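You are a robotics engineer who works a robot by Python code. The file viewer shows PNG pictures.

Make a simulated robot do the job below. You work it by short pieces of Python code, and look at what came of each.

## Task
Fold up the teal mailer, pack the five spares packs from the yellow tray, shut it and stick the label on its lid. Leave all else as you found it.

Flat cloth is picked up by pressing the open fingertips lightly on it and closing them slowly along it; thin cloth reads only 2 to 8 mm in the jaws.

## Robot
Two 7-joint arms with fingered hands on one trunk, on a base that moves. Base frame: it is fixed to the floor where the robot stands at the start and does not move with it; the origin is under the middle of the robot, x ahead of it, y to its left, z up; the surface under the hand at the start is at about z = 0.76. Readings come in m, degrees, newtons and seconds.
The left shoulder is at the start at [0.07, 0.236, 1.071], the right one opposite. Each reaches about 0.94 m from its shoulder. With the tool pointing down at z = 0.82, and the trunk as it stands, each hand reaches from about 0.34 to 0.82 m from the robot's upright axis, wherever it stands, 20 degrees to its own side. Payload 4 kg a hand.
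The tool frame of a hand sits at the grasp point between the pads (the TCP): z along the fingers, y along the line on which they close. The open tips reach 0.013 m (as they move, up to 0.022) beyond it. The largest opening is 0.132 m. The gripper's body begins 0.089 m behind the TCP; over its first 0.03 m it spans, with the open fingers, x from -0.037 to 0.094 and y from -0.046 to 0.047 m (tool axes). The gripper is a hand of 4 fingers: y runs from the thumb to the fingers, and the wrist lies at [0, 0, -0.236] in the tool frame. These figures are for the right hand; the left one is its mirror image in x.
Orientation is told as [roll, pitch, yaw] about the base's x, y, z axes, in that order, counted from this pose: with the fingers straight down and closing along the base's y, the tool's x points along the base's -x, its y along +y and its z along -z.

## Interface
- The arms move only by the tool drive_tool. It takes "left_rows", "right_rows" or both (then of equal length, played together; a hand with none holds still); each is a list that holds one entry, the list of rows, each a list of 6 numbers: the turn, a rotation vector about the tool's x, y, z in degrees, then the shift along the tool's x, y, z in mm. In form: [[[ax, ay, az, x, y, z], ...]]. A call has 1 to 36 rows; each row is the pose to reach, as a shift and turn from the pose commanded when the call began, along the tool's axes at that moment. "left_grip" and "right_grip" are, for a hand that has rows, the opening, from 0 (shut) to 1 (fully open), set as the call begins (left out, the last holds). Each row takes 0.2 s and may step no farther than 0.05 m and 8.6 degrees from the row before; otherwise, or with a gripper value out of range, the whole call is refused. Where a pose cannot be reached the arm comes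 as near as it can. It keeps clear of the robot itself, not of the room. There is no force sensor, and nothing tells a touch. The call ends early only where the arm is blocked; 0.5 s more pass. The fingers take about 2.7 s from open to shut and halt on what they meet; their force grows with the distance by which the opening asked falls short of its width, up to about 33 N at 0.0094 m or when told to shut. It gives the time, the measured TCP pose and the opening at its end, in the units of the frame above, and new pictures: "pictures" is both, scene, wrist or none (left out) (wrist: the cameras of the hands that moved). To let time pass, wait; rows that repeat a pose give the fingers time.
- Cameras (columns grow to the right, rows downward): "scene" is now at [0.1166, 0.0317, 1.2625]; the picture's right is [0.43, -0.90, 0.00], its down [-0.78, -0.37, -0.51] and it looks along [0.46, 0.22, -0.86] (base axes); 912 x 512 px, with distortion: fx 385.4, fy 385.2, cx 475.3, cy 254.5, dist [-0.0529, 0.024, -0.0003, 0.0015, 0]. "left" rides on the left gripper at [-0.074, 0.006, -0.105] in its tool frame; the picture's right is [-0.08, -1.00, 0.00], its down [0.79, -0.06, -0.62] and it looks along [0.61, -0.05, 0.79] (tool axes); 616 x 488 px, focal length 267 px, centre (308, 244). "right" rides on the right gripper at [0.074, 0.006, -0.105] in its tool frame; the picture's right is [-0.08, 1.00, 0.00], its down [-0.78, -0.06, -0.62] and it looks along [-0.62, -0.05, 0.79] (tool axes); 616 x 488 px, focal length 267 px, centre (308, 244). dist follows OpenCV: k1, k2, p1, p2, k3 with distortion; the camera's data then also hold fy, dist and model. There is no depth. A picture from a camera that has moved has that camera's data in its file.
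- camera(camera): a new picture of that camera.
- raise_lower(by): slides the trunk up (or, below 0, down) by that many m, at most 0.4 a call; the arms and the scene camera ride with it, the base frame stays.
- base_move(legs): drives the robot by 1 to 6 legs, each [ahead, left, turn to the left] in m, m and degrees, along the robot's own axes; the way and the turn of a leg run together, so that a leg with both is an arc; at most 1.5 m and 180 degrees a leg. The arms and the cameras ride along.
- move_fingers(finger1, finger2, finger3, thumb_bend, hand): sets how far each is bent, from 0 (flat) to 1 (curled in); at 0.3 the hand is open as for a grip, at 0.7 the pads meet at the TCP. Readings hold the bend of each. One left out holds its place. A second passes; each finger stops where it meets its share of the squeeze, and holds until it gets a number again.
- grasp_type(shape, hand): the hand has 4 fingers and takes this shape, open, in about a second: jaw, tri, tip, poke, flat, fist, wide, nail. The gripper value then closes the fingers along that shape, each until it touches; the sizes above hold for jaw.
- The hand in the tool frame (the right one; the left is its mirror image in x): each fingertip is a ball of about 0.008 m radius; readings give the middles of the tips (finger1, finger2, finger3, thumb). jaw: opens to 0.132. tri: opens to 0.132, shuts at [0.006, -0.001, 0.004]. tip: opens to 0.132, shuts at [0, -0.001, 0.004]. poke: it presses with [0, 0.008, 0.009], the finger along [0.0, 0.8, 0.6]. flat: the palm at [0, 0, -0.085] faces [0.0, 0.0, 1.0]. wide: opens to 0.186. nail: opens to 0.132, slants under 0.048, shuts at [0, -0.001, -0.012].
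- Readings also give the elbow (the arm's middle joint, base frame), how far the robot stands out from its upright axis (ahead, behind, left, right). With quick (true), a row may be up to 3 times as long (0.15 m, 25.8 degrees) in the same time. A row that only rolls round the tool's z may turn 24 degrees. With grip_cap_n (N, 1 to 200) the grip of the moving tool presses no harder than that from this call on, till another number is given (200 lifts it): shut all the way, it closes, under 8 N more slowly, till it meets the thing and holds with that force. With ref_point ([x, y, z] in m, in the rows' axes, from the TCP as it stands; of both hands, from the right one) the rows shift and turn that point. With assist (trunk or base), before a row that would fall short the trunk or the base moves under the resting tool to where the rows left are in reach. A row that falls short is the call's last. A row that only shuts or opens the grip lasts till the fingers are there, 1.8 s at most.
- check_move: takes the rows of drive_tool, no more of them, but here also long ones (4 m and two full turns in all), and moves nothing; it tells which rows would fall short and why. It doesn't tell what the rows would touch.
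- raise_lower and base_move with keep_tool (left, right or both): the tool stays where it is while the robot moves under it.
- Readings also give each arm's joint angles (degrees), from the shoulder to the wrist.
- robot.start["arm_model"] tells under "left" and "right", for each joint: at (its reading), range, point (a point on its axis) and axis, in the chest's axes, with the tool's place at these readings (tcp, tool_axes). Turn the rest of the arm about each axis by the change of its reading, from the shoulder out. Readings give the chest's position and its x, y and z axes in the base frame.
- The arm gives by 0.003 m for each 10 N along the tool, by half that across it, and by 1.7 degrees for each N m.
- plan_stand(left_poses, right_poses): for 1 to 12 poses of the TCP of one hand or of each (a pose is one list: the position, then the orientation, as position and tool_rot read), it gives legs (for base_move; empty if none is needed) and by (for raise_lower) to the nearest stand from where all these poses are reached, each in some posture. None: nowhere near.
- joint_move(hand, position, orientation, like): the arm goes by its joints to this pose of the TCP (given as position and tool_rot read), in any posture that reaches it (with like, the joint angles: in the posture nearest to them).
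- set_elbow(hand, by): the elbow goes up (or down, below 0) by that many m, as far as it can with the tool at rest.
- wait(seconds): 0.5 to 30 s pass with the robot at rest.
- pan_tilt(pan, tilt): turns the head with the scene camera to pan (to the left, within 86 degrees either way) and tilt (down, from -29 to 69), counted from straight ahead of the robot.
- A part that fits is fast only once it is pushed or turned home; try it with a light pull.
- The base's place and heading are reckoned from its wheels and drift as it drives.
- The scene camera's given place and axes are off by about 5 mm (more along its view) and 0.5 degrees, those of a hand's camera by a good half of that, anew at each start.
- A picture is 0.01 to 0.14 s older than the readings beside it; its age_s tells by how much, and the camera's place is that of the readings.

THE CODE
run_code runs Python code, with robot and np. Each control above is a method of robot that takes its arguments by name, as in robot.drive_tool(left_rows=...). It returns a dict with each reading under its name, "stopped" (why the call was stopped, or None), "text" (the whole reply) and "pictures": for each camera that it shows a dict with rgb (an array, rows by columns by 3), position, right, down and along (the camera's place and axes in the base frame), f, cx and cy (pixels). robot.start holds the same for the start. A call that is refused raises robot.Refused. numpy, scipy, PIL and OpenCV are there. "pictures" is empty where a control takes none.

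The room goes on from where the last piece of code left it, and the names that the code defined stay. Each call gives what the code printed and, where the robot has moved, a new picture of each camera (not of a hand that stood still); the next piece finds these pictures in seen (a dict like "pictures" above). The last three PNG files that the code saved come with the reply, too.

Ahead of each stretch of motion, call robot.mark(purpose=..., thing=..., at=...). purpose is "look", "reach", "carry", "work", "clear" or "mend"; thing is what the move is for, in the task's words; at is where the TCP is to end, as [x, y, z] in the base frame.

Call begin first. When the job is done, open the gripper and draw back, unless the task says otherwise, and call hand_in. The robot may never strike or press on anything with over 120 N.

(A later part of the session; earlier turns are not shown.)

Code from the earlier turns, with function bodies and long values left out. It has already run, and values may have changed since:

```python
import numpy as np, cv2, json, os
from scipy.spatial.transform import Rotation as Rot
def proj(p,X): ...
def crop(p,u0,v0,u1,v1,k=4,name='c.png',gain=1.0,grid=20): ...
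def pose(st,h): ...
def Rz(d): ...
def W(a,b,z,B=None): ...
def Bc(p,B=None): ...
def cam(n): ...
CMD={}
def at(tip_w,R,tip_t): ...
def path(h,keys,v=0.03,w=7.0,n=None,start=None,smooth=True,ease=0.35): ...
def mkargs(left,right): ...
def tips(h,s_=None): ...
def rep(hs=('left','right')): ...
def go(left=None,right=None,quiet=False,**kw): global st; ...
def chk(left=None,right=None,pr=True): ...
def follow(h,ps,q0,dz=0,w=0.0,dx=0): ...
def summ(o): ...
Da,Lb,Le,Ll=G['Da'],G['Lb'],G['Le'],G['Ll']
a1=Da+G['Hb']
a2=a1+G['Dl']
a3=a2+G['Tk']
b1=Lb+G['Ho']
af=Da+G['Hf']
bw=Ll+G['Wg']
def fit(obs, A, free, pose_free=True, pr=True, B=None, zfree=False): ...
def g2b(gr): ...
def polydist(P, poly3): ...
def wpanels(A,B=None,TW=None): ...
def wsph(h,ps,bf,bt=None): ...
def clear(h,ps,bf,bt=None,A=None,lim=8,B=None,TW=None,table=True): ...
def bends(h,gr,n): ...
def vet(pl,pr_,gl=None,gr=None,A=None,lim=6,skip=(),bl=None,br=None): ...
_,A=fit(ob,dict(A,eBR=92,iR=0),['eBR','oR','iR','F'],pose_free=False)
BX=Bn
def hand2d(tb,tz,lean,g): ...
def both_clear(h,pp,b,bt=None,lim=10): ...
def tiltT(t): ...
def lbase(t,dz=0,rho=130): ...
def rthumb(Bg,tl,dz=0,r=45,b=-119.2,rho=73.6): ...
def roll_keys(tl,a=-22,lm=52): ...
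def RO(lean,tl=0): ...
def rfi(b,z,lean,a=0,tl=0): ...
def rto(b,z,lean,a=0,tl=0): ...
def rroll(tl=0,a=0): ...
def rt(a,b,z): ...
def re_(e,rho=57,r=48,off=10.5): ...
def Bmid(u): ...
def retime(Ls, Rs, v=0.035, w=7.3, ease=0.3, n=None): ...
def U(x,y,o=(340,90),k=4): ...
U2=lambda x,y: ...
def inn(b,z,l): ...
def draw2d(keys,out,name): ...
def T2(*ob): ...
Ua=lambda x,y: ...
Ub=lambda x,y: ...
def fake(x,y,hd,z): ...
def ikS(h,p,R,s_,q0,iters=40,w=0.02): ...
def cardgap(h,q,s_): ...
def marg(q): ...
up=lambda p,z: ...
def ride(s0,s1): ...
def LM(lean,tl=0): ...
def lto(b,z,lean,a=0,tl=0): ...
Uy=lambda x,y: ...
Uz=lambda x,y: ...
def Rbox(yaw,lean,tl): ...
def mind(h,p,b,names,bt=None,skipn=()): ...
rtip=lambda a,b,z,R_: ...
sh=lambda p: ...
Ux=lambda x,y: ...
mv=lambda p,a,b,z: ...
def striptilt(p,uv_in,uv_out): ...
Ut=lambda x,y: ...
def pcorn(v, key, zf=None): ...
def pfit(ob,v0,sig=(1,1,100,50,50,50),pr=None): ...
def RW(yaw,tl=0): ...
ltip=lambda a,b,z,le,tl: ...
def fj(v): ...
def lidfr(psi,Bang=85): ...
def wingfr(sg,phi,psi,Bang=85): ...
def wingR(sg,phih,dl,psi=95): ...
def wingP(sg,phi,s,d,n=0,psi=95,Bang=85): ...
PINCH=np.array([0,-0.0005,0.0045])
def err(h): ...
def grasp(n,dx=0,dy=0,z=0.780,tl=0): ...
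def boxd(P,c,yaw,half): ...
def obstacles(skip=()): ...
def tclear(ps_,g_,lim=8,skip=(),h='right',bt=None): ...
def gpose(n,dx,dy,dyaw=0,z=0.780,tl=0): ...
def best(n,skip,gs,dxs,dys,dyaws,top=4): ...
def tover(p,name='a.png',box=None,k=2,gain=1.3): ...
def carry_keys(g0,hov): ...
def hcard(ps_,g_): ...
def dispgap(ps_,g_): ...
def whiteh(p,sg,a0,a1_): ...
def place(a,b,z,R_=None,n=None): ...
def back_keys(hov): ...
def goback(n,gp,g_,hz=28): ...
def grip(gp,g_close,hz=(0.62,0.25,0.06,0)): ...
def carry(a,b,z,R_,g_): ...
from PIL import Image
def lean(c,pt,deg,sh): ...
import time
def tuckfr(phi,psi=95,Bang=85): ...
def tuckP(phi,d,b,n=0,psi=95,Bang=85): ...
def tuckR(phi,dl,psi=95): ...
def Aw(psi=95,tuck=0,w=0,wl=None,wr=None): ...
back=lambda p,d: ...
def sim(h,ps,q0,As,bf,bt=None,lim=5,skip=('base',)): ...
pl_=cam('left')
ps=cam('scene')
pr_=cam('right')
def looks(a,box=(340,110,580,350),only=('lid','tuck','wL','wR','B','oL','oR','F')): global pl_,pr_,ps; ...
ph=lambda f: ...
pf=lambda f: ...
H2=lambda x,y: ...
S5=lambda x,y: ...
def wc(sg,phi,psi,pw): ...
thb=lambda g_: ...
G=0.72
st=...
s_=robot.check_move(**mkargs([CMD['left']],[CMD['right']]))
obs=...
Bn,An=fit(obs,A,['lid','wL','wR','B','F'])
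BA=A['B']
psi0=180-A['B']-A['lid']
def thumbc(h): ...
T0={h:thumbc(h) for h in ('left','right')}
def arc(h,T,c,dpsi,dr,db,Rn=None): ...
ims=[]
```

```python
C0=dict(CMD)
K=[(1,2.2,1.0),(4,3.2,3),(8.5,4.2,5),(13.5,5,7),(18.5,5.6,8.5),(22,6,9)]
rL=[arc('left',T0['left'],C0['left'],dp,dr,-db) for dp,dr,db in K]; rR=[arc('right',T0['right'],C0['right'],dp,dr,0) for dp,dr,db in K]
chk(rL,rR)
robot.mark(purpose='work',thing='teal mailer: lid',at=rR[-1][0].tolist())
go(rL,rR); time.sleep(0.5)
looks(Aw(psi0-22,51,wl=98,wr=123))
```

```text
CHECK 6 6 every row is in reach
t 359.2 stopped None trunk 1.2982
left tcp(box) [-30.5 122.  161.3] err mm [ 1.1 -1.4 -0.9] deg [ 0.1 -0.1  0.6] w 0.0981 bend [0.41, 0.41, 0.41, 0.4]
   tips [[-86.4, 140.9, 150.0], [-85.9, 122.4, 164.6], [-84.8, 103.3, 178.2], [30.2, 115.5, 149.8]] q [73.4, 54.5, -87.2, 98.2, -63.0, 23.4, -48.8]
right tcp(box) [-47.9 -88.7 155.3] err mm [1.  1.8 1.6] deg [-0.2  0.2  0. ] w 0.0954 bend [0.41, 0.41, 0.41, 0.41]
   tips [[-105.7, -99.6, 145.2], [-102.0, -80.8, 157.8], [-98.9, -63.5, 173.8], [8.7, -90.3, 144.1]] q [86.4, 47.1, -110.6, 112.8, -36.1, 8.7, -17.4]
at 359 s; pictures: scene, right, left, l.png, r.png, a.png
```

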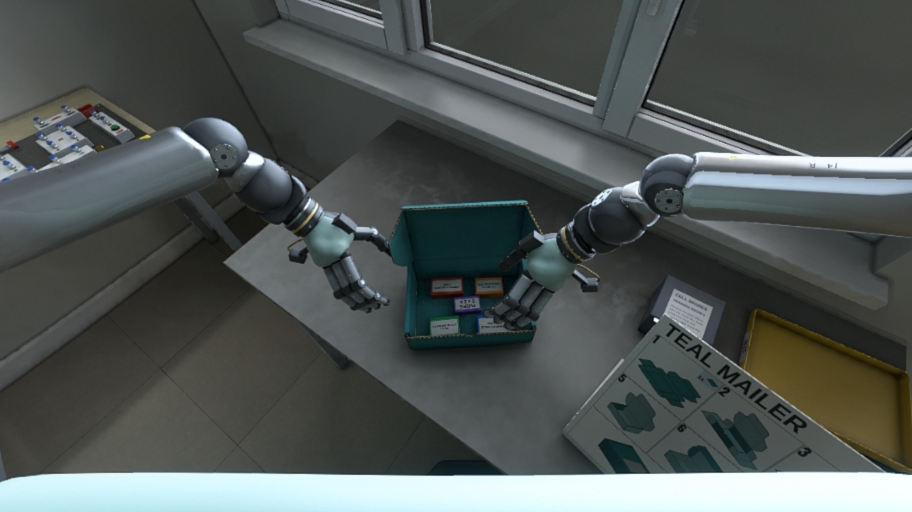

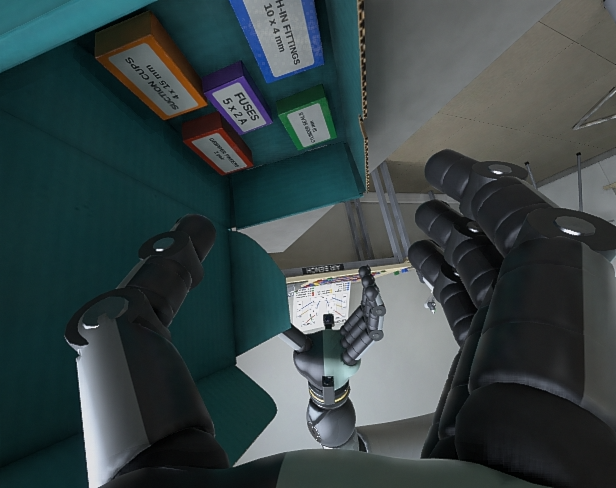

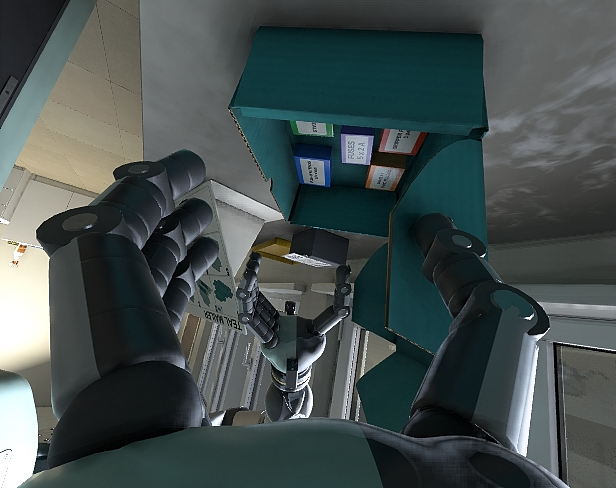

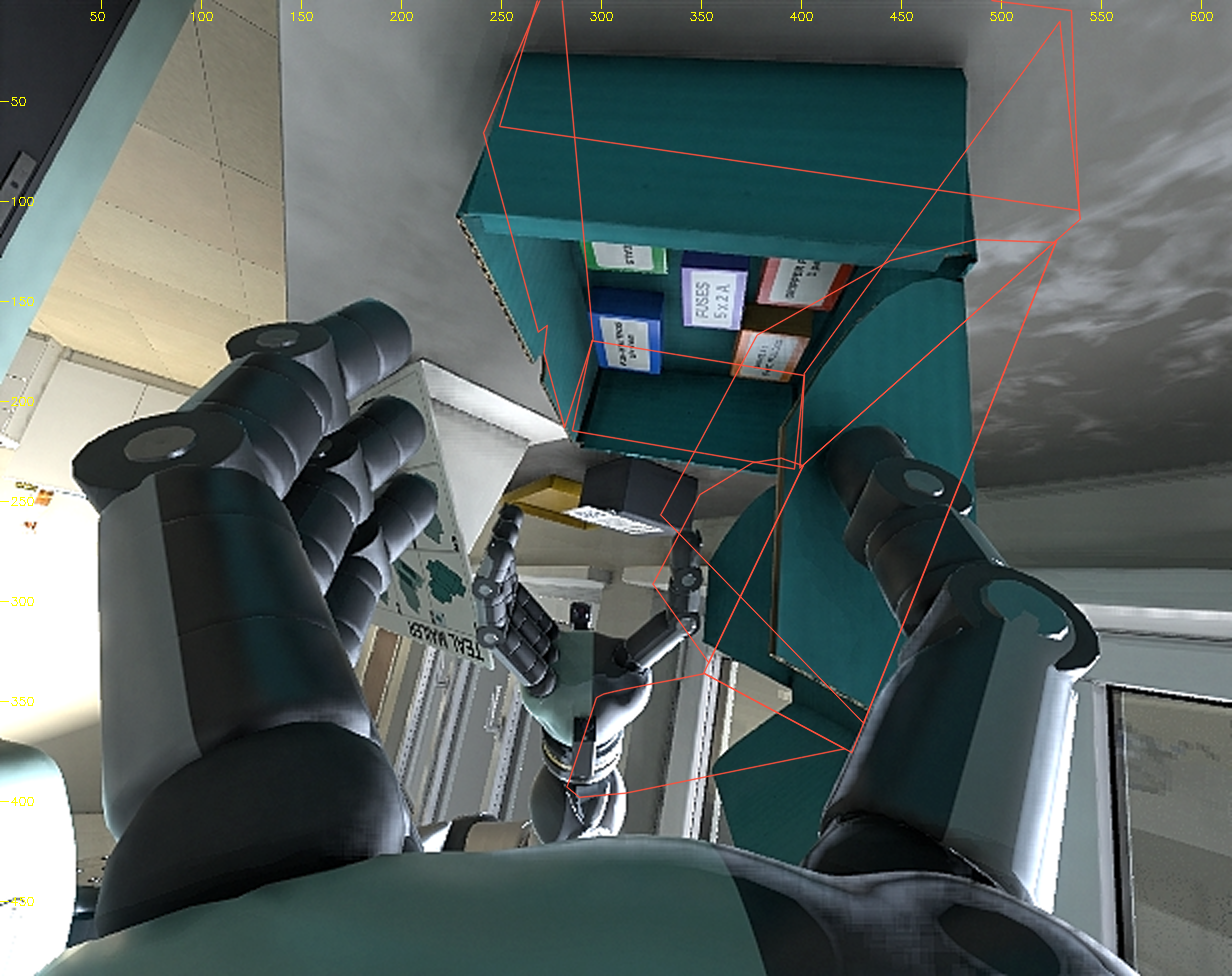

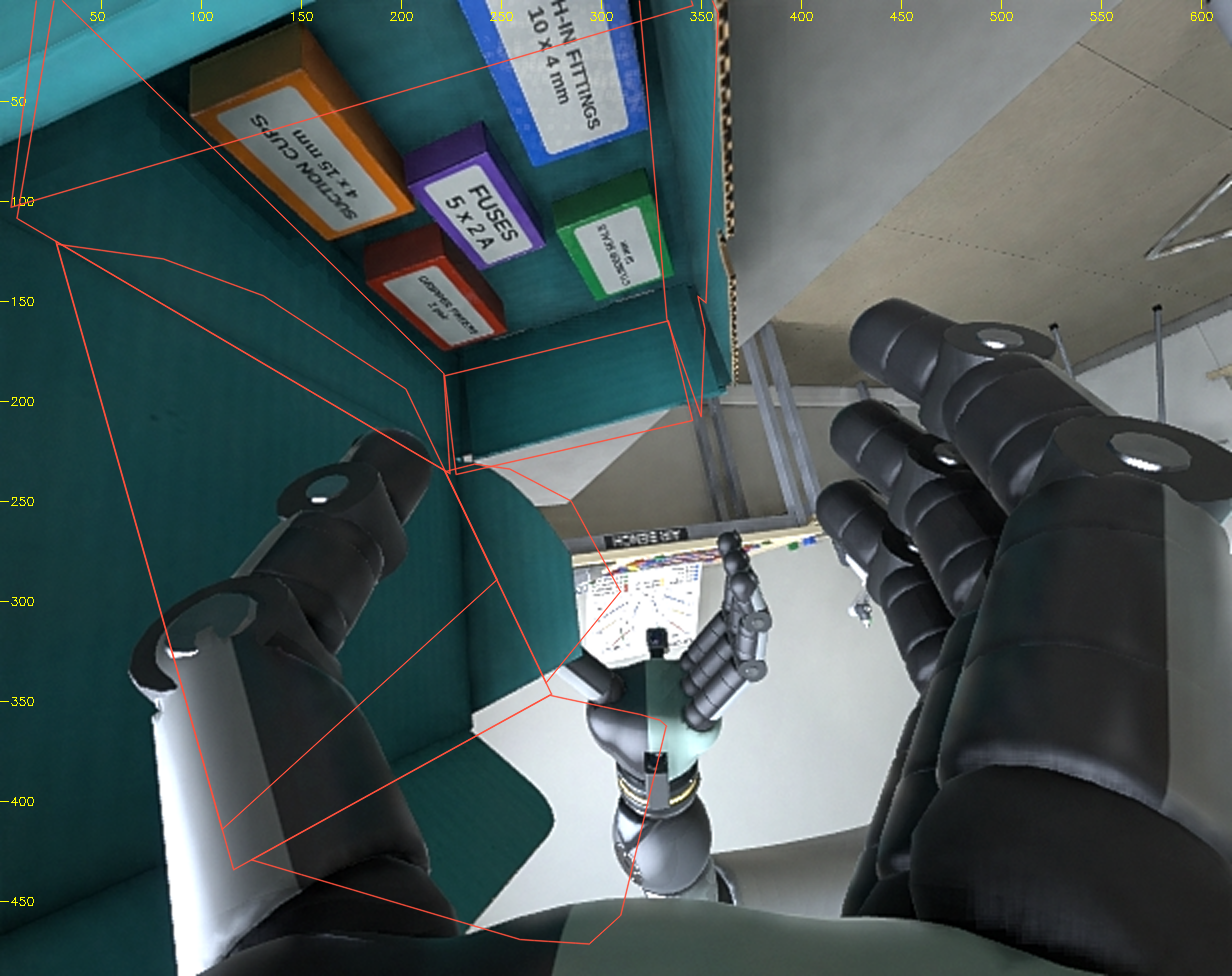

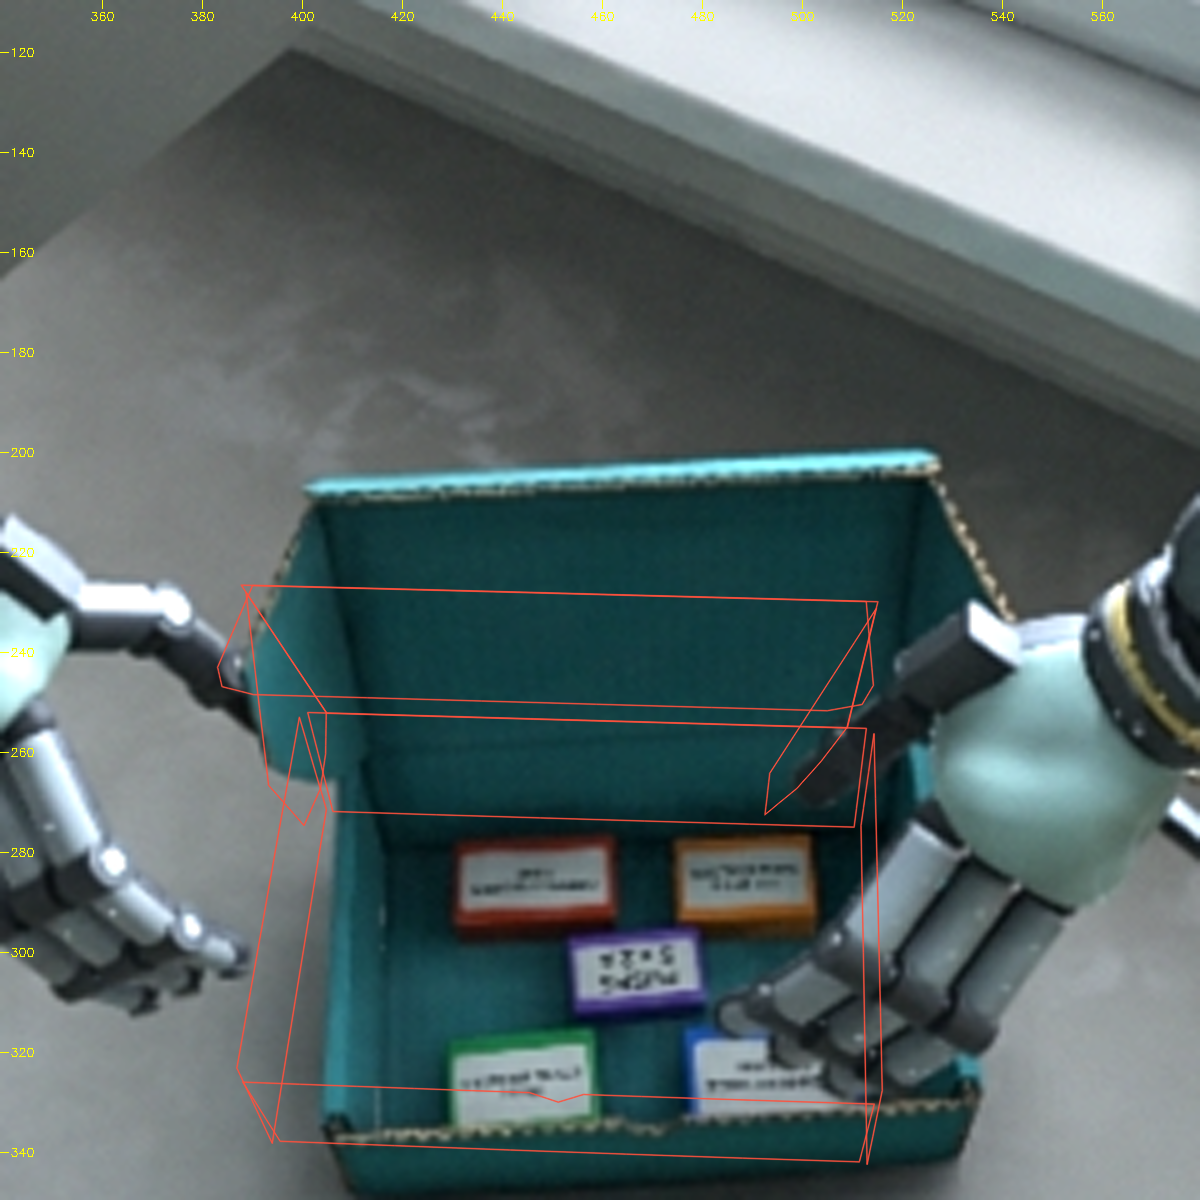

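```python
ps=cam('scene'); pl_=cam('left'); pr_=cam('right')
Image.fromarray(np.clip(cv2.resize(pl_['rgb'],None,fx=2,fy=2,interpolation=cv2.INTER_CUBIC)*1.6,0,255).astype(np.uint8)).save('l.png')
Image.fromarray(np.clip(cv2.resize(pr_['rgb'],None,fx=2,fy=2,interpolation=cv2.INTER_CUBIC)*1.6,0,255).astype(np.uint8)).save('r.png')
crop(ps,340,150,580,390,5,'a.png',gain=1.8);
```

```text
at 359 s; pictures: l.png, r.png, a.png
```

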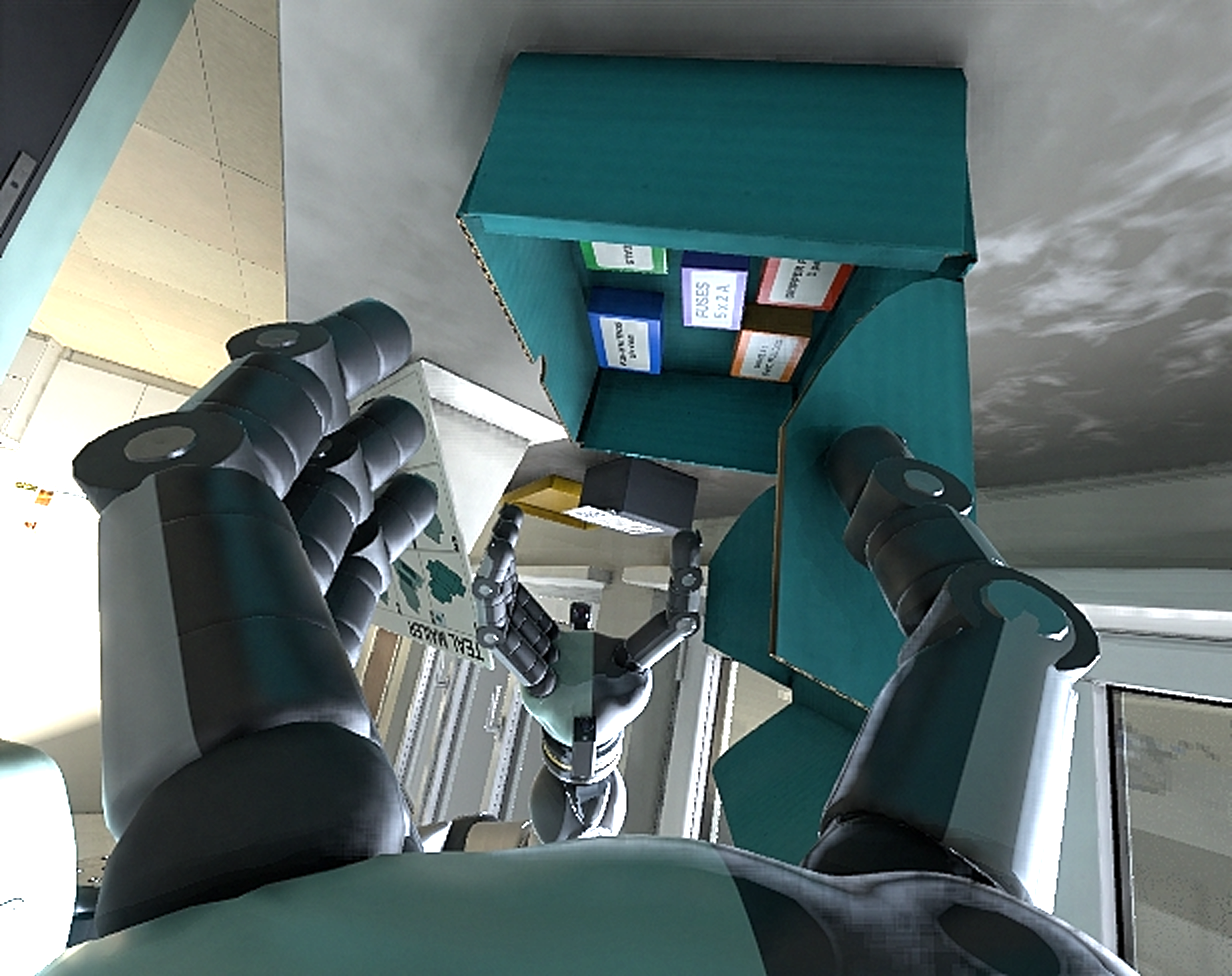

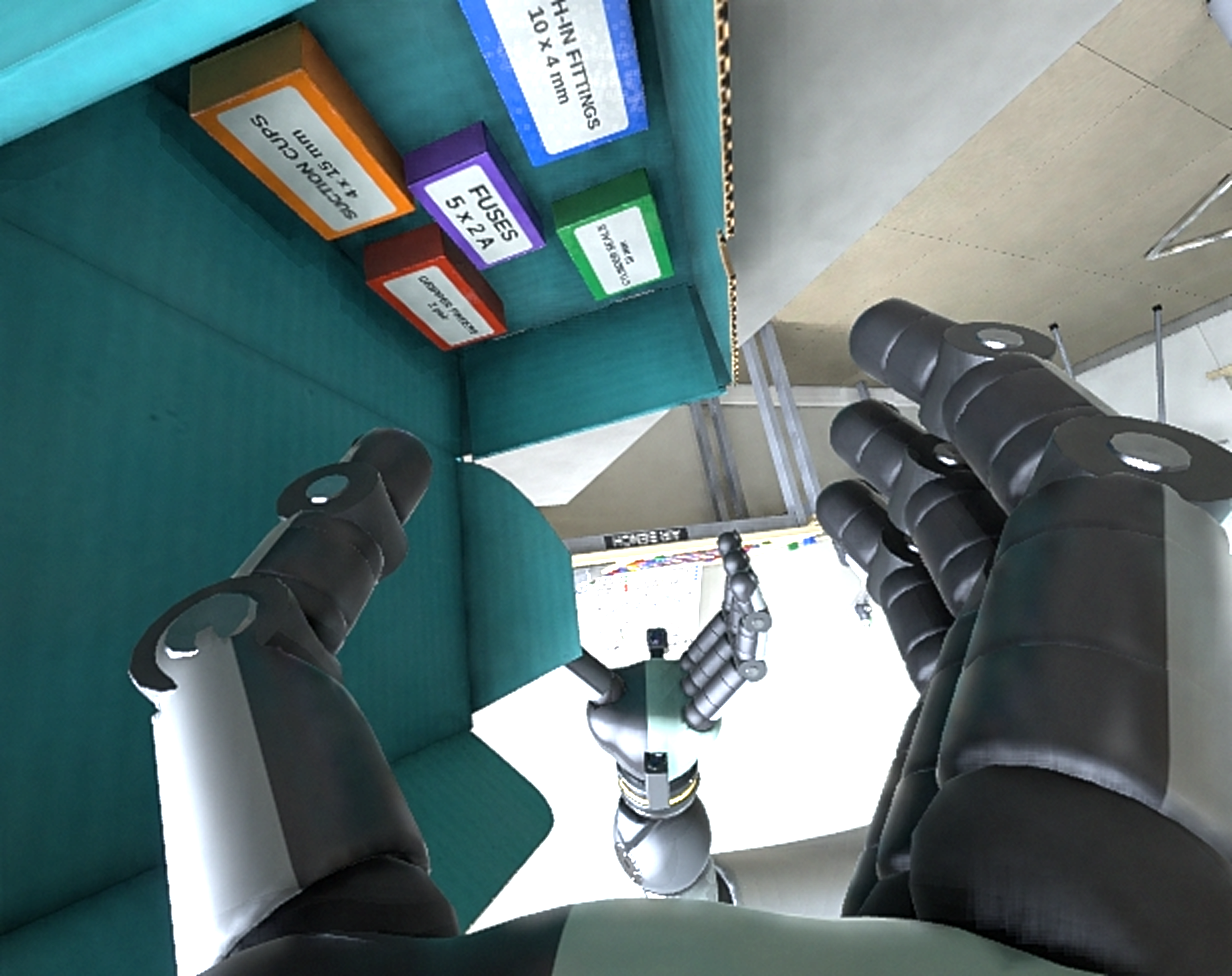

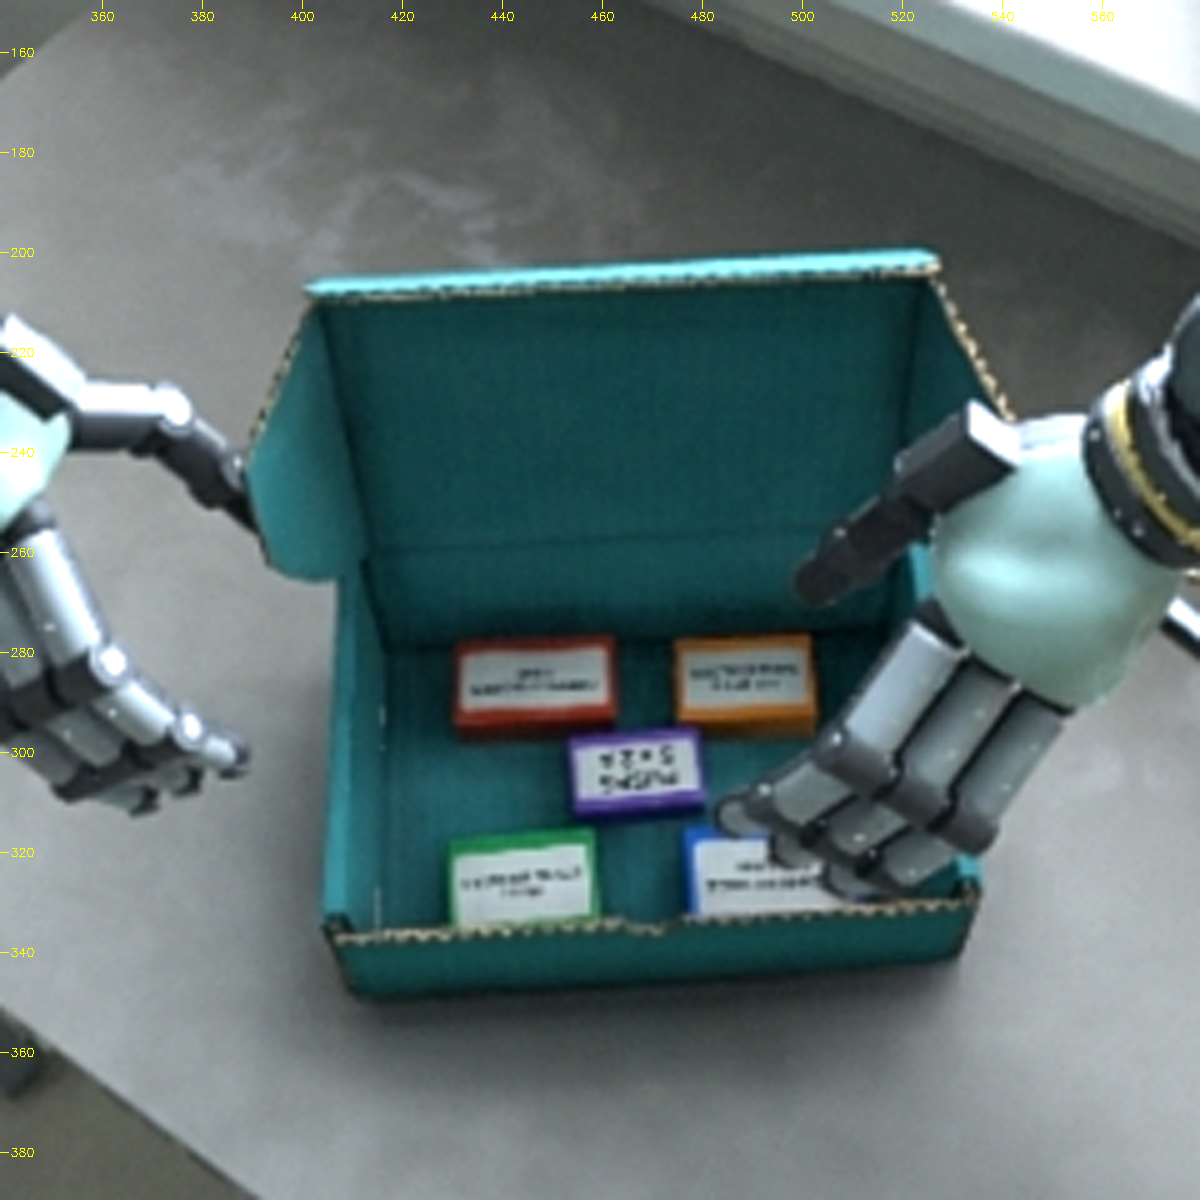

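```python
S5=lambda x,y:np.array(U(x,y,(340,150),5))
obs=[(pl_,'wL',(a1+124,bw,-1.5),H2(772,655)),(pl_,'wL',(a1+66,bw,-1.5),H2(782,428)),(pl_,'oL',(Da+1,b1,0),H2(974,254)),(pl_,'oL',(-Da-1,b1,0),H2(466,205)),(pl_,'F',(-af,Le,0),H2(459,217)),(pl_,'F',(-af,-Le,0),H2(572,443)),(pl_,'lid',(a2,-Ll,0),H2(792,700)),
     (pl_,'oL',(Da+1,Lb,0),H2(963,69)),(pl_,'oL',(-Da-1,Lb,0),H2(519,54)),(pl_,'wR',(a1+124,-bw,0),H2(704,642)),
     (pl_,'wL',((a1+10,Ll,-3),(a1+100,Ll,-3)),H2(966,310)),(pl_,'wL',((a1+10,Ll,-3),(a1+100,Ll,-3)),H2(974,470)),
     (pr_,'B',(a1,Le,0),H2(462,460)),(pr_,'F',(-af,Le,0),H2(735,388)),(pr_,'lid',(a2,Ll,0),H2(472,726)),(pr_,'wL',(a1+124,bw,0),H2(581,655)),(pr_,'F',(-af+10,0,0),H2(722,238)),
     (ps,'F',(-af,Le,0),S5(328,940)),(ps,'F',(-af,-Le,0),S5(980,902)),(ps,'F',(-Da,-Le,0),S5(960,955)),(ps,'F',(-Da,Le,0),S5(352,995)),(ps,'wL',(a1+124,bw,0),S5(250,452)),(ps,'tuck',((a3,-60,0),(a3,60,0)),S5(620,284))]
obs=[o_ for i,o_ in enumerate(obs) if i!=16]
BX['c']=BX['c']+(Rz(BX['th'])@np.array([-0.008,-0.03,0]))[:2]; BX['th']+=6
Bn,An=fit(obs,Aw(92,51,wl=55,wr=68),['lid','wL','wR','B','F','tuck'])
BX.update(Bn); A.update(An); BA=A['B']; psi0=180-A['B']-A['lid']; print('psi',psi0,BX)
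print({h:wc(sg,A[k],psi0,tips(h)[3]) for h,sg,k in (('left',1,'wL'),('right',-1,'wR'))}); rep(); looks(A,(340,150,580,390))
```

```text
shift(box mm) [0.5 2.5] dth -0.91 dz 0.0 {'lid': -0.8, 'wL': 68.5, 'wR': 63.6, 'B': 86.3, 'F': 84.5, 'tuck': 52.0} res [ 0.2 -0.8 -1.6 -2.2 -7.3 -0.8  2.1  2.6 -0.7 -1.1 -0.2  0.4  0.7  0.2  0.7  1.2 -0.5 -0.9 -0.   0.2  0.7 -1.  -0.  -0.8 -0.7 -1.  -2.7  0.7 -0.8 -0.   0.5
 -1.7 -2.5 -0.3 -3.3  0.4  1.5 -1.8 -0.9  2.2  0. ]
psi 94.47202422440763 {'c': array([ 0.4704, -0.0107]), 'th': np.float64(37.53018314187636), 'z': np.float64(0.7630000196279559)}
{'left': array([ 74.1337,  47.0163, -13.8343]), 'right': array([65.363 , 49.7985, 74.7616])}
t 359.2 stopped None trunk 1.2982
left tcp(box) [ -9.4 150.9 161.3] err mm [ 1.  -1.5 -0.9] deg [ 0.1 -0.1  0.6] w 0.0981 bend [0.41, 0.41, 0.41, 0.4]
   tips [[-63.3, 174.7, 150.0], [-64.5, 156.2, 164.6], [-65.1, 137.1, 178.2], [50.5, 139.0, 149.8]] q [73.4, 54.5, -87.2, 98.2, -63.0, 23.4, -48.8]
right tcp(box) [-45.4 -57.5 155.3] err mm [1.2 1.7 1.6] deg [-0.2  0.2  0. ] w 0.0954 bend [0.41, 0.41, 0.41, 0.41]
   tips [[-104.0, -63.1, 145.2], [-98.6, -44.8, 157.8], [-94.0, -27.8, 173.8], [10.8, -64.0, 144.1]] q [86.4, 47.1, -110.6, 112.8, -36.1, 8.7, -17.4]
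at 359 s; pictures: l.png, r.png, a.png
```

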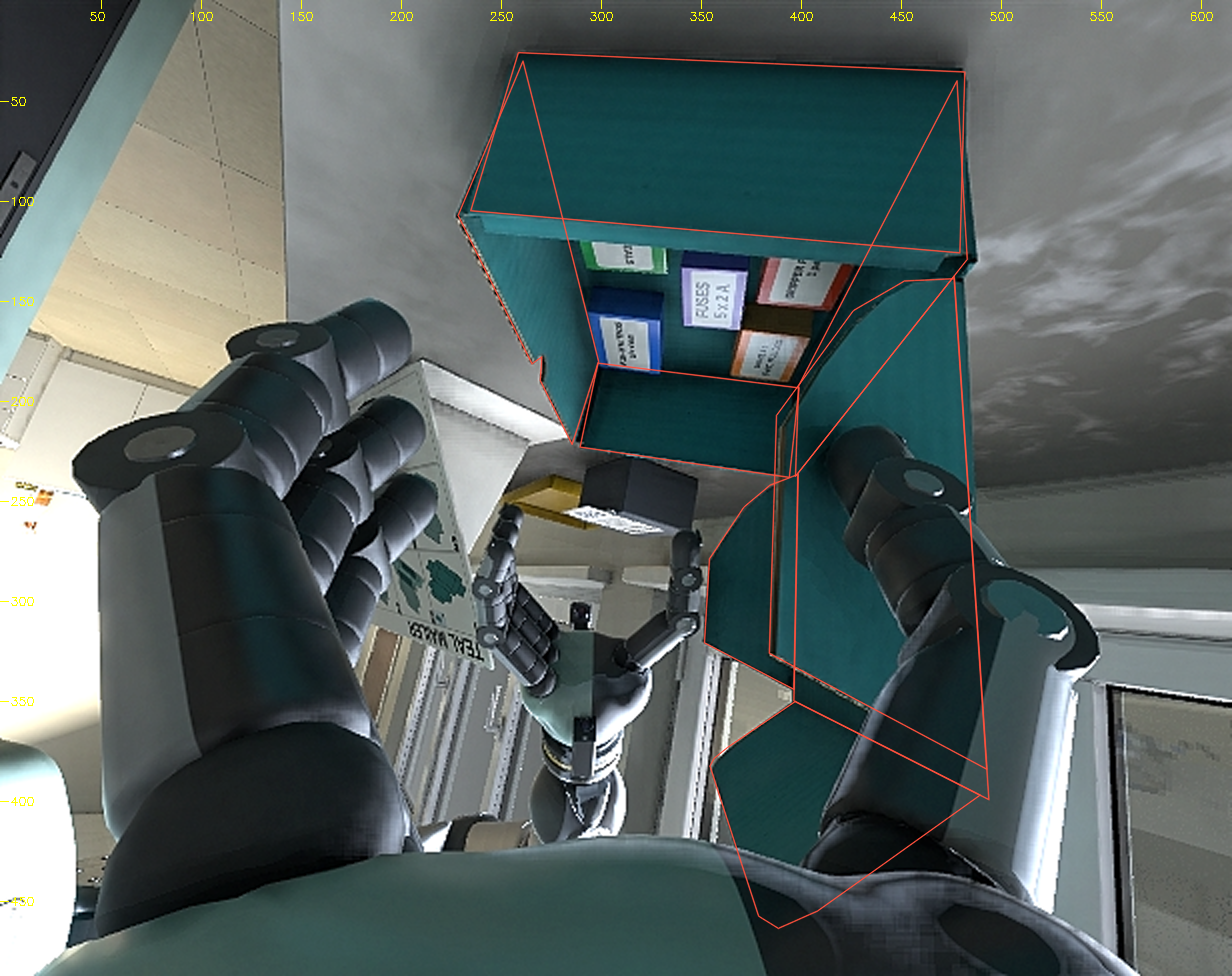

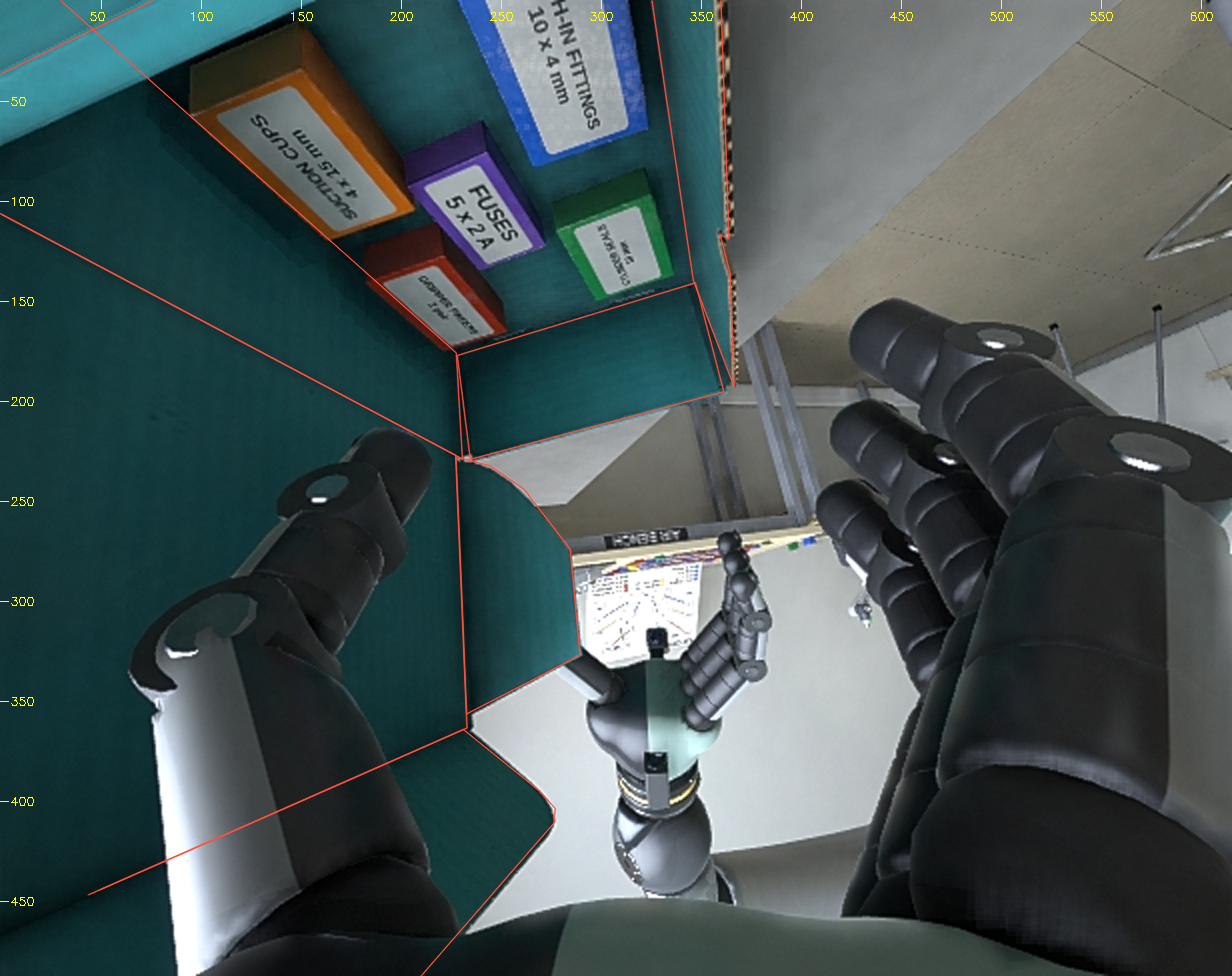

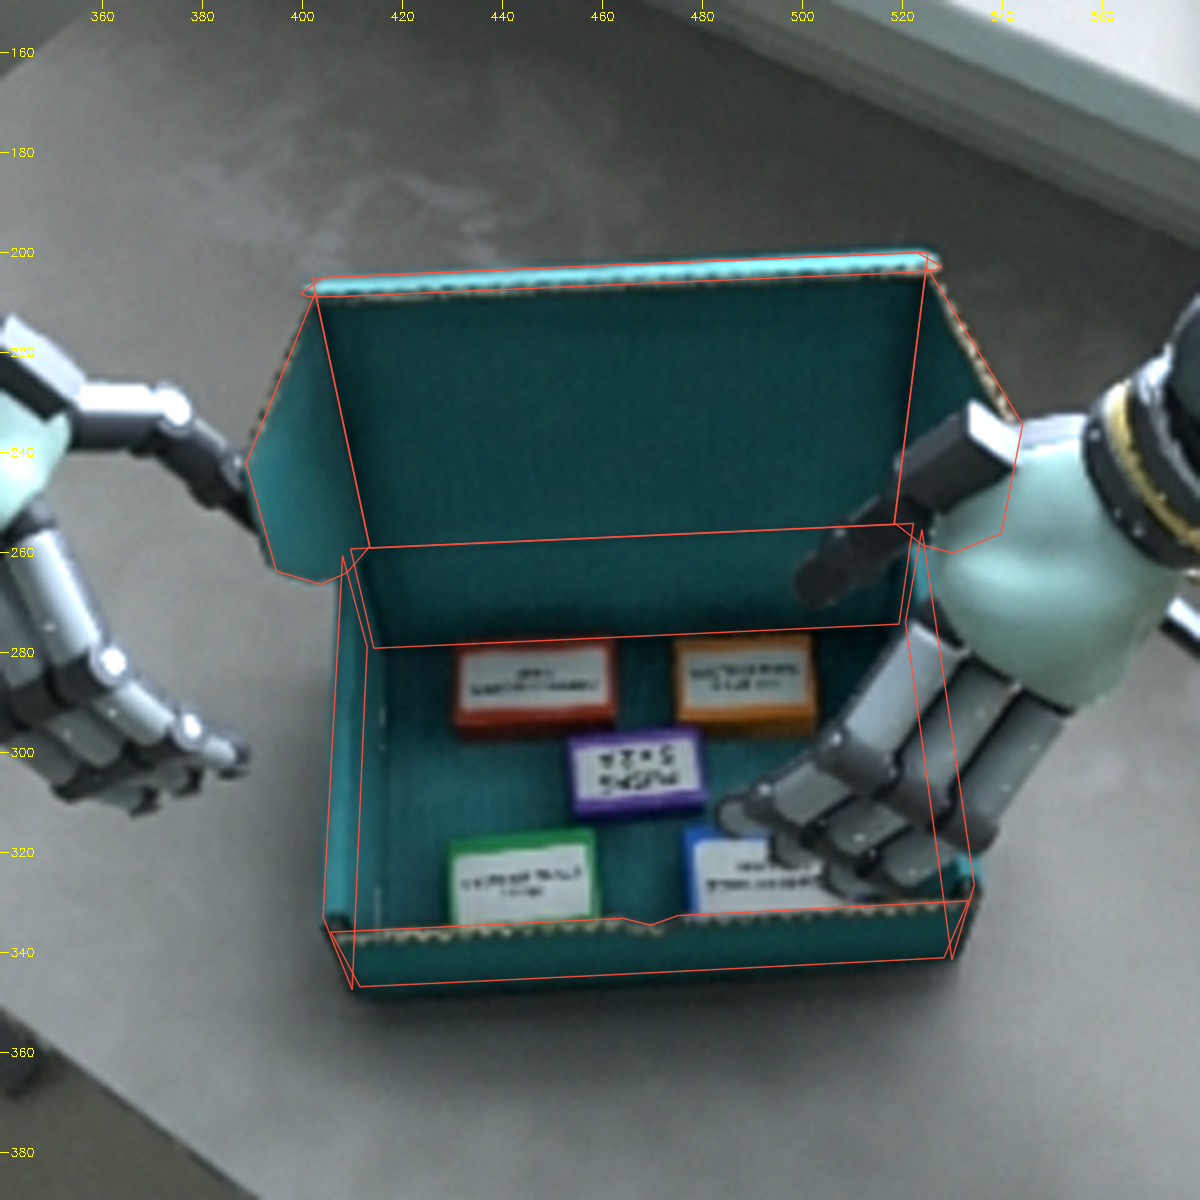

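```python
def lidpose(s,d,phi,phih,dl,psi,sg=1): return at(wingP(sg,phi,s,d,-1.5,psi,BA),wingR(sg,phih,dl,psi),PINCH)
def gaps(h,p,bf,a,names=('lid','tuck','wR','wL','oR','oL','F','B'),lim=14,tipok=(),bt=None):
    N,P,r_=wsph(h,p,bf,bt); Pn=wpanels(a); out={}
    for k in names:
        d=(polydist(P,Pn[k])-r_)*1000
        if k in tipok: d=np.where([n.endswith('.2') for n in N],999,d)
        i=d.argmin()
        if d[i]<lim: out[k]=(N[i],round(float(d[i]),1))
    return out
for (s,d,ph_,dl) in ((106,43,85,55),(106,43,85,62),(106,43,75,62),(100,45,85,66),(100,45,75,70),(95,46,88,70),(108,44,70,72)):
    print((s,d,ph_,dl),gaps('left',lidpose(s,d,98,ph_,dl,48),0.69,Aw(48,52,98),tipok=('wL',)))
    for back_ in (0,0.08):
        s_=fake(0.069-back_*np.cos(np.radians(34.6)),-0.303-back_*np.sin(np.radians(34.6)),34.6,1.298)
        q=np.array(st['left_joint angles'],float); ee=[]
        for p in path('left',[lidpose(s,d,68,60,dl,94),lidpose(s,d,98,ph_,dl,94)],n=8)+[lidpose(s,d,98,ph_,dl,ps_) for ps_ in (86,78,70,62,55,48)]:
            q,e,pts=ikS('left',p[0],p[1],s_,q,iters=14,w=0); ee.append(e)
        print('   back',back_,'err',round(max(ee),3),np.round(q),'marg',round(marg(q)))
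print(st['chest position'],st['left_elbow'] if 'left_elbow' in st else [k for k in st if 'elbow' in k])
```

```text
(106, 43, 85, 55) {'tuck': ('f3.0', 10.4)}
   back 0 err 0.334 [  75.  -22. -146.  118.  -83.  -54.  171.] marg 1
   back 0.08 err 0.022 [  85.   10. -146.  111.  -26. -100.   79.] marg 1
(106, 43, 85, 62) {'tuck': ('f3.0', 1.7)}
   back 0 err 0.256 [  82.  -22. -146.  120.  -83.  -54.  171.] marg 1
   back 0.08 err 0.008 [  88.   14. -146.  115.  -17.  -92.   68.] marg 1
(106, 43, 75, 62) {'tuck': ('f3.0', 6.0), 'wL': ('f1.1', 11.5)}
   back 0 err 0.0 [  81.   17. -142.  123.  -41. -104.   76.] marg 5
   back 0.08 err 0.251 [ 102.    1. -146.  125.   15.  -90.   53.] marg 1
(100, 45, 85, 66) {'tuck': ('f3.0', -1.1)}
   back 0 err 0.215 [  85.  -22. -146.  120.  -83.  -55.  171.] marg 1
   back 0.08 err 0.0 [  88.   17. -144.  115.  -15.  -87.   63.] marg 3
(100, 45, 75, 70) {'tuck': ('f3.0', -2.3), 'wL': ('f1.1', 12.6)}
   back 0 err 0.0 [  65.   29. -114.  123.  -75.  -99.   83.] marg 9
   back 0.08 err 0.054 [  92.   19. -146.  118.    9.  -80.   34.] marg 1
(95, 46, 88, 70) {'tuck': ('f3.0', -4.0)}
   back 0 err 0.17 [  88.  -22. -146.  120.  -83.  -55.  171.] marg 1
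   back 0.08 err 0.0 [  84.   22. -134.  114.  -27.  -84.   67.] marg 13
(108, 44, 70, 72) {'tuck': ('f3.0', -3.3), 'wL': ('f1.1', 10.7)}
   back 0 err 0.0 [  67.   30. -114.  126.  -74.  -96.   77.] marg 10
   back 0.08 err 0.03 [  92.   24. -146.  120.   15.  -77.   20.] marg 1
[0.0746, -0.3, 1.2982] [0.0225, 0.2728, 1.2351]
at 359 s; pictures: none, as the robot has not moved
```

```python
def lidpt(s,d,b,psi): H,es,ed=lidfr(psi,BA); return H+s*es+d*ed+np.array([0,b,0.])
def cornerL(psi,sF=109,dF=25,dT=24,bT=84,phi=99,tk=52):
    # middle fingertip on the left wing, thumb on the tuck flap's outer face; returns pose, grip
    O,es,w,m=wingfr(1,phi,psi,BA); F=O+sF*es+dF*w-12*m
    C,t,mt=tuckfr(tk,psi,BA); T=C+dT*t-12.5*mt+np.array([0,bT,0.])
    y=(F-T); D=np.linalg.norm(y); y/=D; x=np.cross(y,m); x/=np.linalg.norm(x); z=np.cross(x,y)
    if z@m<0: x,z=-x,-z
    g_=(D-18.4)/131; R_=Rz(BX['th'])@np.c_[x,y,z]
    return at(W(*F),R_,np.array([0,0.0086+0.0655*g_,0.005])),g_
def ftips(p,g_,h='left'):
    m_=1 if h=='right' else -1
    return [p[0]+p[1]@np.array([m_*x_,0.0086+0.0655*g_,0.005]) for x_ in (0.023,0,-0.023)]
for kw in (dict(),dict(dT=16),dict(dT=16,sF=104,dF=27,bT=80),dict(dT=20,sF=100,dF=26,bT=75)):
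    p,g_=cornerL(94,**kw); print(kw,'g',round(g_,2),'z',np.round(Rz(BX['th']).T@p[1][:,2],2),[np.round(wc(1,99,94,t_)).tolist() for t_ in ftips(p,g_)])
    ps_=path('left',[p],n=12)+[cornerL(s_,**kw)[0] for s_ in (86,78,70,62,54,46,38)]
    o=follow('left',ps_,st['left_joint angles']); print('   ',summ(o),np.round(o[11][0]))
    print('   ',gaps('left',p,g2b(g_),Aw(94,52,99),tipok=('wL','tuck')),gaps('left',ps_[-1],g2b(g_),Aw(38,52,99),tipok=('wL','tuck')),clear('left',ps_[-1],g2b(g_),lim=30))
for psi in (94,60,38):
    p=at(wingP(-1,102,100,38,-12.5,psi,BA),wingR(-1,0,54,99),thb(G)); o=follow('right',path('right',[p],n=8),st['right_joint angles'])
    print(psi,summ(o),'card arm',round(cardgap('right',o[-1][0],st)),'hand',hcard([p],G),gaps('right',p,g2b(G),Aw(psi,58,102),tipok=('wR',)))
```

```text
{} g 0.46 z [ 0.05 -0.89 -0.45] [[106.0, 2.0, -12.0], [109.0, 25.0, -12.0], [112.0, 48.0, -12.0]]
    err 0.023 margins [97. 76. 44. 28. 23. 80.  1.] end [  47.   68. -103.  113.   20.   18. -171.] [  68.   58.  -87.   94.  -30.   35. -116.]
    {'lid': ('f1.2', 4.5), 'tuck': ('th.1', 12.9)} {'lid': ('f1.2', 4.4), 'tuck': ('th.1', 13.0)} {}
{'dT': 16} g 0.44 z [-0.01 -0.89 -0.46] [[103.0, 3.0, -12.0], [109.0, 25.0, -12.0], [115.0, 47.0, -12.0]]
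    err 0.000 margins [96. 77. 50. 28. 22. 77.  2.] end [  45.   69.  -97.  115.   12.   16. -170.] [  70.   55.  -88.   90.  -34.   38. -113.]
    {'lid': ('f1.2', 4.6)} {'lid': ('f1.2', 4.5)} {}
{'dT': 16, 'sF': 104, 'dF': 27, 'bT': 80} g 0.48 z [-0.01 -0.88 -0.47] [[98.0, 5.0, -12.0], [104.0, 27.0, -12.0], [110.0, 49.0, -12.0]]
    err 0.000 margins [96. 77. 50. 28. 22. 77.  2.] end [  45.   69.  -97.  115.   12.   15. -170.] [  70.   55.  -88.   90.  -35.   38. -113.]
    {'lid': ('f1.2', 5.3), 'tuck': ('th.1', 13.9)} {'lid': ('f1.2', 5.2), 'tuck': ('th.1', 13.9)} {}
{'dT': 20, 'sF': 100, 'dF': 26, 'bT': 75} g 0.54 z [ 0.02 -0.87 -0.49] [[96.0, 3.0, -12.0], [100.0, 26.0, -12.0], [104.0, 49.0, -12.0]]
    err 0.018 margins [96. 77. 44. 27. 22. 81.  1.] end [  47.   68. -103.  115.   18.   13. -171.] [  71.   56.  -88.   93.  -34.   34. -115.]
    {'lid': ('f1.2', 4.8), 'tuck': ('th.1', 12.5)} {'lid': ('f1.2', 4.7), 'tuck': ('th.1', 12.6)} {}
94 err 0.000 margins [ 76.  69.  35.  32.  39.  88. 142.] end [  94.   46. -112.  101.  -45.   27.  -30.] card arm 165 hand 132 {'wR': ('th.1', 11.4)}
60 err 0.000 margins [ 80.  71.  33.  31.  42.  95. 142.] end [  90.   51. -114.  109.  -42.   20.  -30.] card arm 103 hand 90 {'wR': ('th.1', 9.5)}
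38 err 0.000 margins [ 84.  71.  31.  31.  45.  99. 140.] end [  86.   51. -116.  110.  -39.   16.  -32.] card arm 69 hand 69 {'wR': ('th.1', 8.7)}
at 359 s; pictures: none, as the robot has not moved
```

```python
KW=dict(dT=20,sF=100,dF=24,bT=80)
pC,gC=cornerL(psi0,**KW); print(gC,[np.round(wc(1,99,psi0,t_)).tolist() for t_ in ftips(pC,gC)])
outer=max(ftips(pC,gC),key=lambda t_:wc(1,99,psi0,t_)[1]); sO,dO,_=wc(1,99,psi0,outer)
def sqL(phi,lift=8,out=0):
    d=dO+(99-phi)*np.pi/180*8; P=wingP(1,phi,sO+lift,d,-12,psi0,BA); return mv((pC[0]+P-outer,pC[1]),0,out,0)
def sqR(phi,out=0,psi=None):
    d=38+(102-phi)*np.pi/180*8.5; return mv(at(wingP(-1,phi,100,d,-12.5,psi or psi0,BA),wingR(-1,0,54,99),thb(G)),0,-out,0)
preL=sqL(48,out=12); preR=sqR(63.6,out=12)
c=CMD['left']; 
from scipy.spatial.transform import Slerp
mid=lambda R1,R2,t:Slerp([0,1],Rot.from_matrix([R1,R2]))(t).as_matrix()
rL=path('left',[(mv(c,4,34,6)[0],mid(c[1],preL[1],0.12)),(W(45,200,200),mid(c[1],preL[1],0.6)),preL],v=0.03,w=7.4,ease=0.4)
c=CMD['right']
rR=path('right',[(W(-52,-105,162),mid(c[1],preR[1],0.4)),(W(-40,-165,172),preR[1]),(mv(preR,-8,-16,0)[0],preR[1]),preR],n=len(rL),ease=0.4)
bl=bends('left',gC,len(rL))
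for i in range(len(rL)): print(i,np.round(Bc(rL[i][0])),gaps('left',rL[i],bl[i],Aw(psi0,52,wl=48,wr=64)),np.round(Bc(rR[i][0])),gaps('right',rR[i],g2b(G),Aw(psi0,52,wl=48,wr=64)))
vet(rL,rR,gl=gC,gr=G,A=None); print(hcard(rR,G))
```

```text
0.5176656032996991 [[97.0, 1.0, -12.0], [100.0, 24.0, -12.0], [103.0, 47.0, -12.0]]
0 [-10. 169. 165.] {'wL': ('th.2', -5.6)} [-49. -68. 155.] {}
1 [ -7. 186. 168.] {'wL': ('th.2', 9.6)} [-50. -78. 157.] {}
2 [  0. 193. 172.] {} [-52. -91. 159.] {}
3 [  9. 200. 178.] {} [ -52. -104.  162.] {}
4 [ 20. 204. 184.] {} [ -52. -119.  164.] {}
5 [ 31. 205. 191.] {} [ -51. -134.  166.] {}
6 [ 40. 203. 197.] {} [ -49. -149.  168.] {}
7 [ 48. 198. 202.] {} [ -42. -163.  171.] {}
8 [ 57. 191. 207.] {} [ -31. -170.  176.] {}
9 [ 67. 182. 211.] {} [ -18. -173.  183.] {}
10 [ 77. 173. 215.] {} [  -7. -171.  187.] {}
11 [ 86. 164. 218.] {'wL': ('f3.2', 13.8)} [  -1. -162.  187.] {}
12 [ 94. 156. 220.] {'wL': ('f3.2', 11.9)} [   2. -154.  187.] {'wR': ('th.2', 13.0)}
left err 0.000 margins [96. 80. 58. 45. 22. 72. 52.] end [  71.   58.  -89.   86.  -35.   43. -120.] arm-obstacle mm 563
right err 0.000 margins [ 74.  72.  32.  31.  36.  84. 136.] end [  95.   49. -114.   98.  -47.   31.  -35.] arm-obstacle mm 96
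hand gap (185, 'f3.2', 'f3.2', 0)
CHECK 13 13 every row is in reach
76
at 359 s; pictures: scene
```

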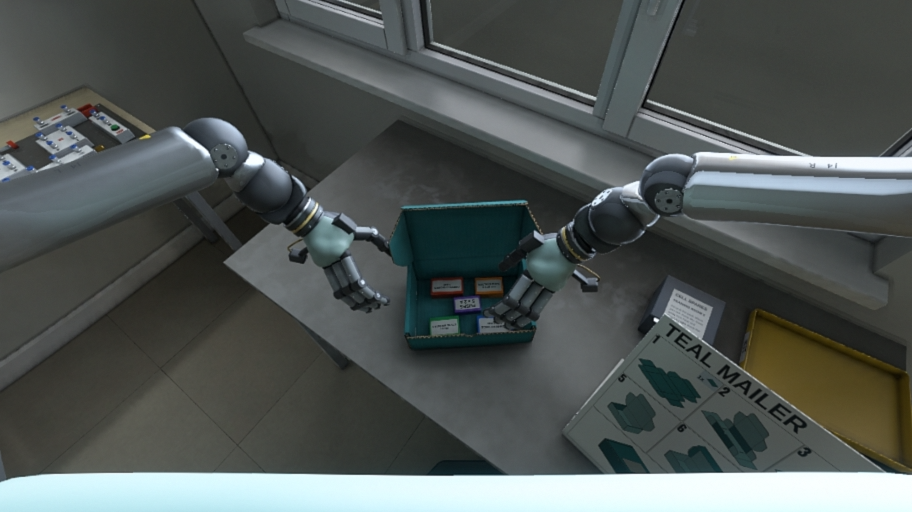

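```python
robot.mark(purpose='mend',thing='teal mailer: lid wings',at=preL[0].tolist())
go(rL,rR,left_grip=gC); time.sleep(0.6)
looks(Aw(psi0,52,wl=48,wr=63.6),(340,150,580,390))
```

```text
t 362.9 stopped None trunk 1.2962
left tcp(box) [ 95.9 153.9 220.7] err mm [ 2.3 -1.7  0.5] deg [ 0.1 -0.1  0.4] w 0.0688 bend [0.5, 0.49, 0.49, 0.49]
   tips [[106.7, 171.6, 177.4], [85.0, 168.0, 182.2], [62.2, 164.3, 187.1], [108.2, 131.9, 256.7]] q [71.7, 58.7, -89.4, 86.9, -33.7, 42.3, -119.3]
right tcp(box) [   3.9 -153.3  188.2] err mm [2.  0.8 0.8] deg [-0.4 -0.  -0.2] w 0.0952 bend [0.41, 0.41, 0.41, 0.41]
   tips [[-53.0, -168.9, 179.5], [-50.5, -149.4, 191.3], [-48.6, -131.4, 206.6], [59.5, -152.3, 177.0]] q [96.0, 49.0, -114.1, 98.9, -47.0, 30.3, -34.0]
at 363 s; pictures: scene, right, left, l.png, r.png, a.png
```

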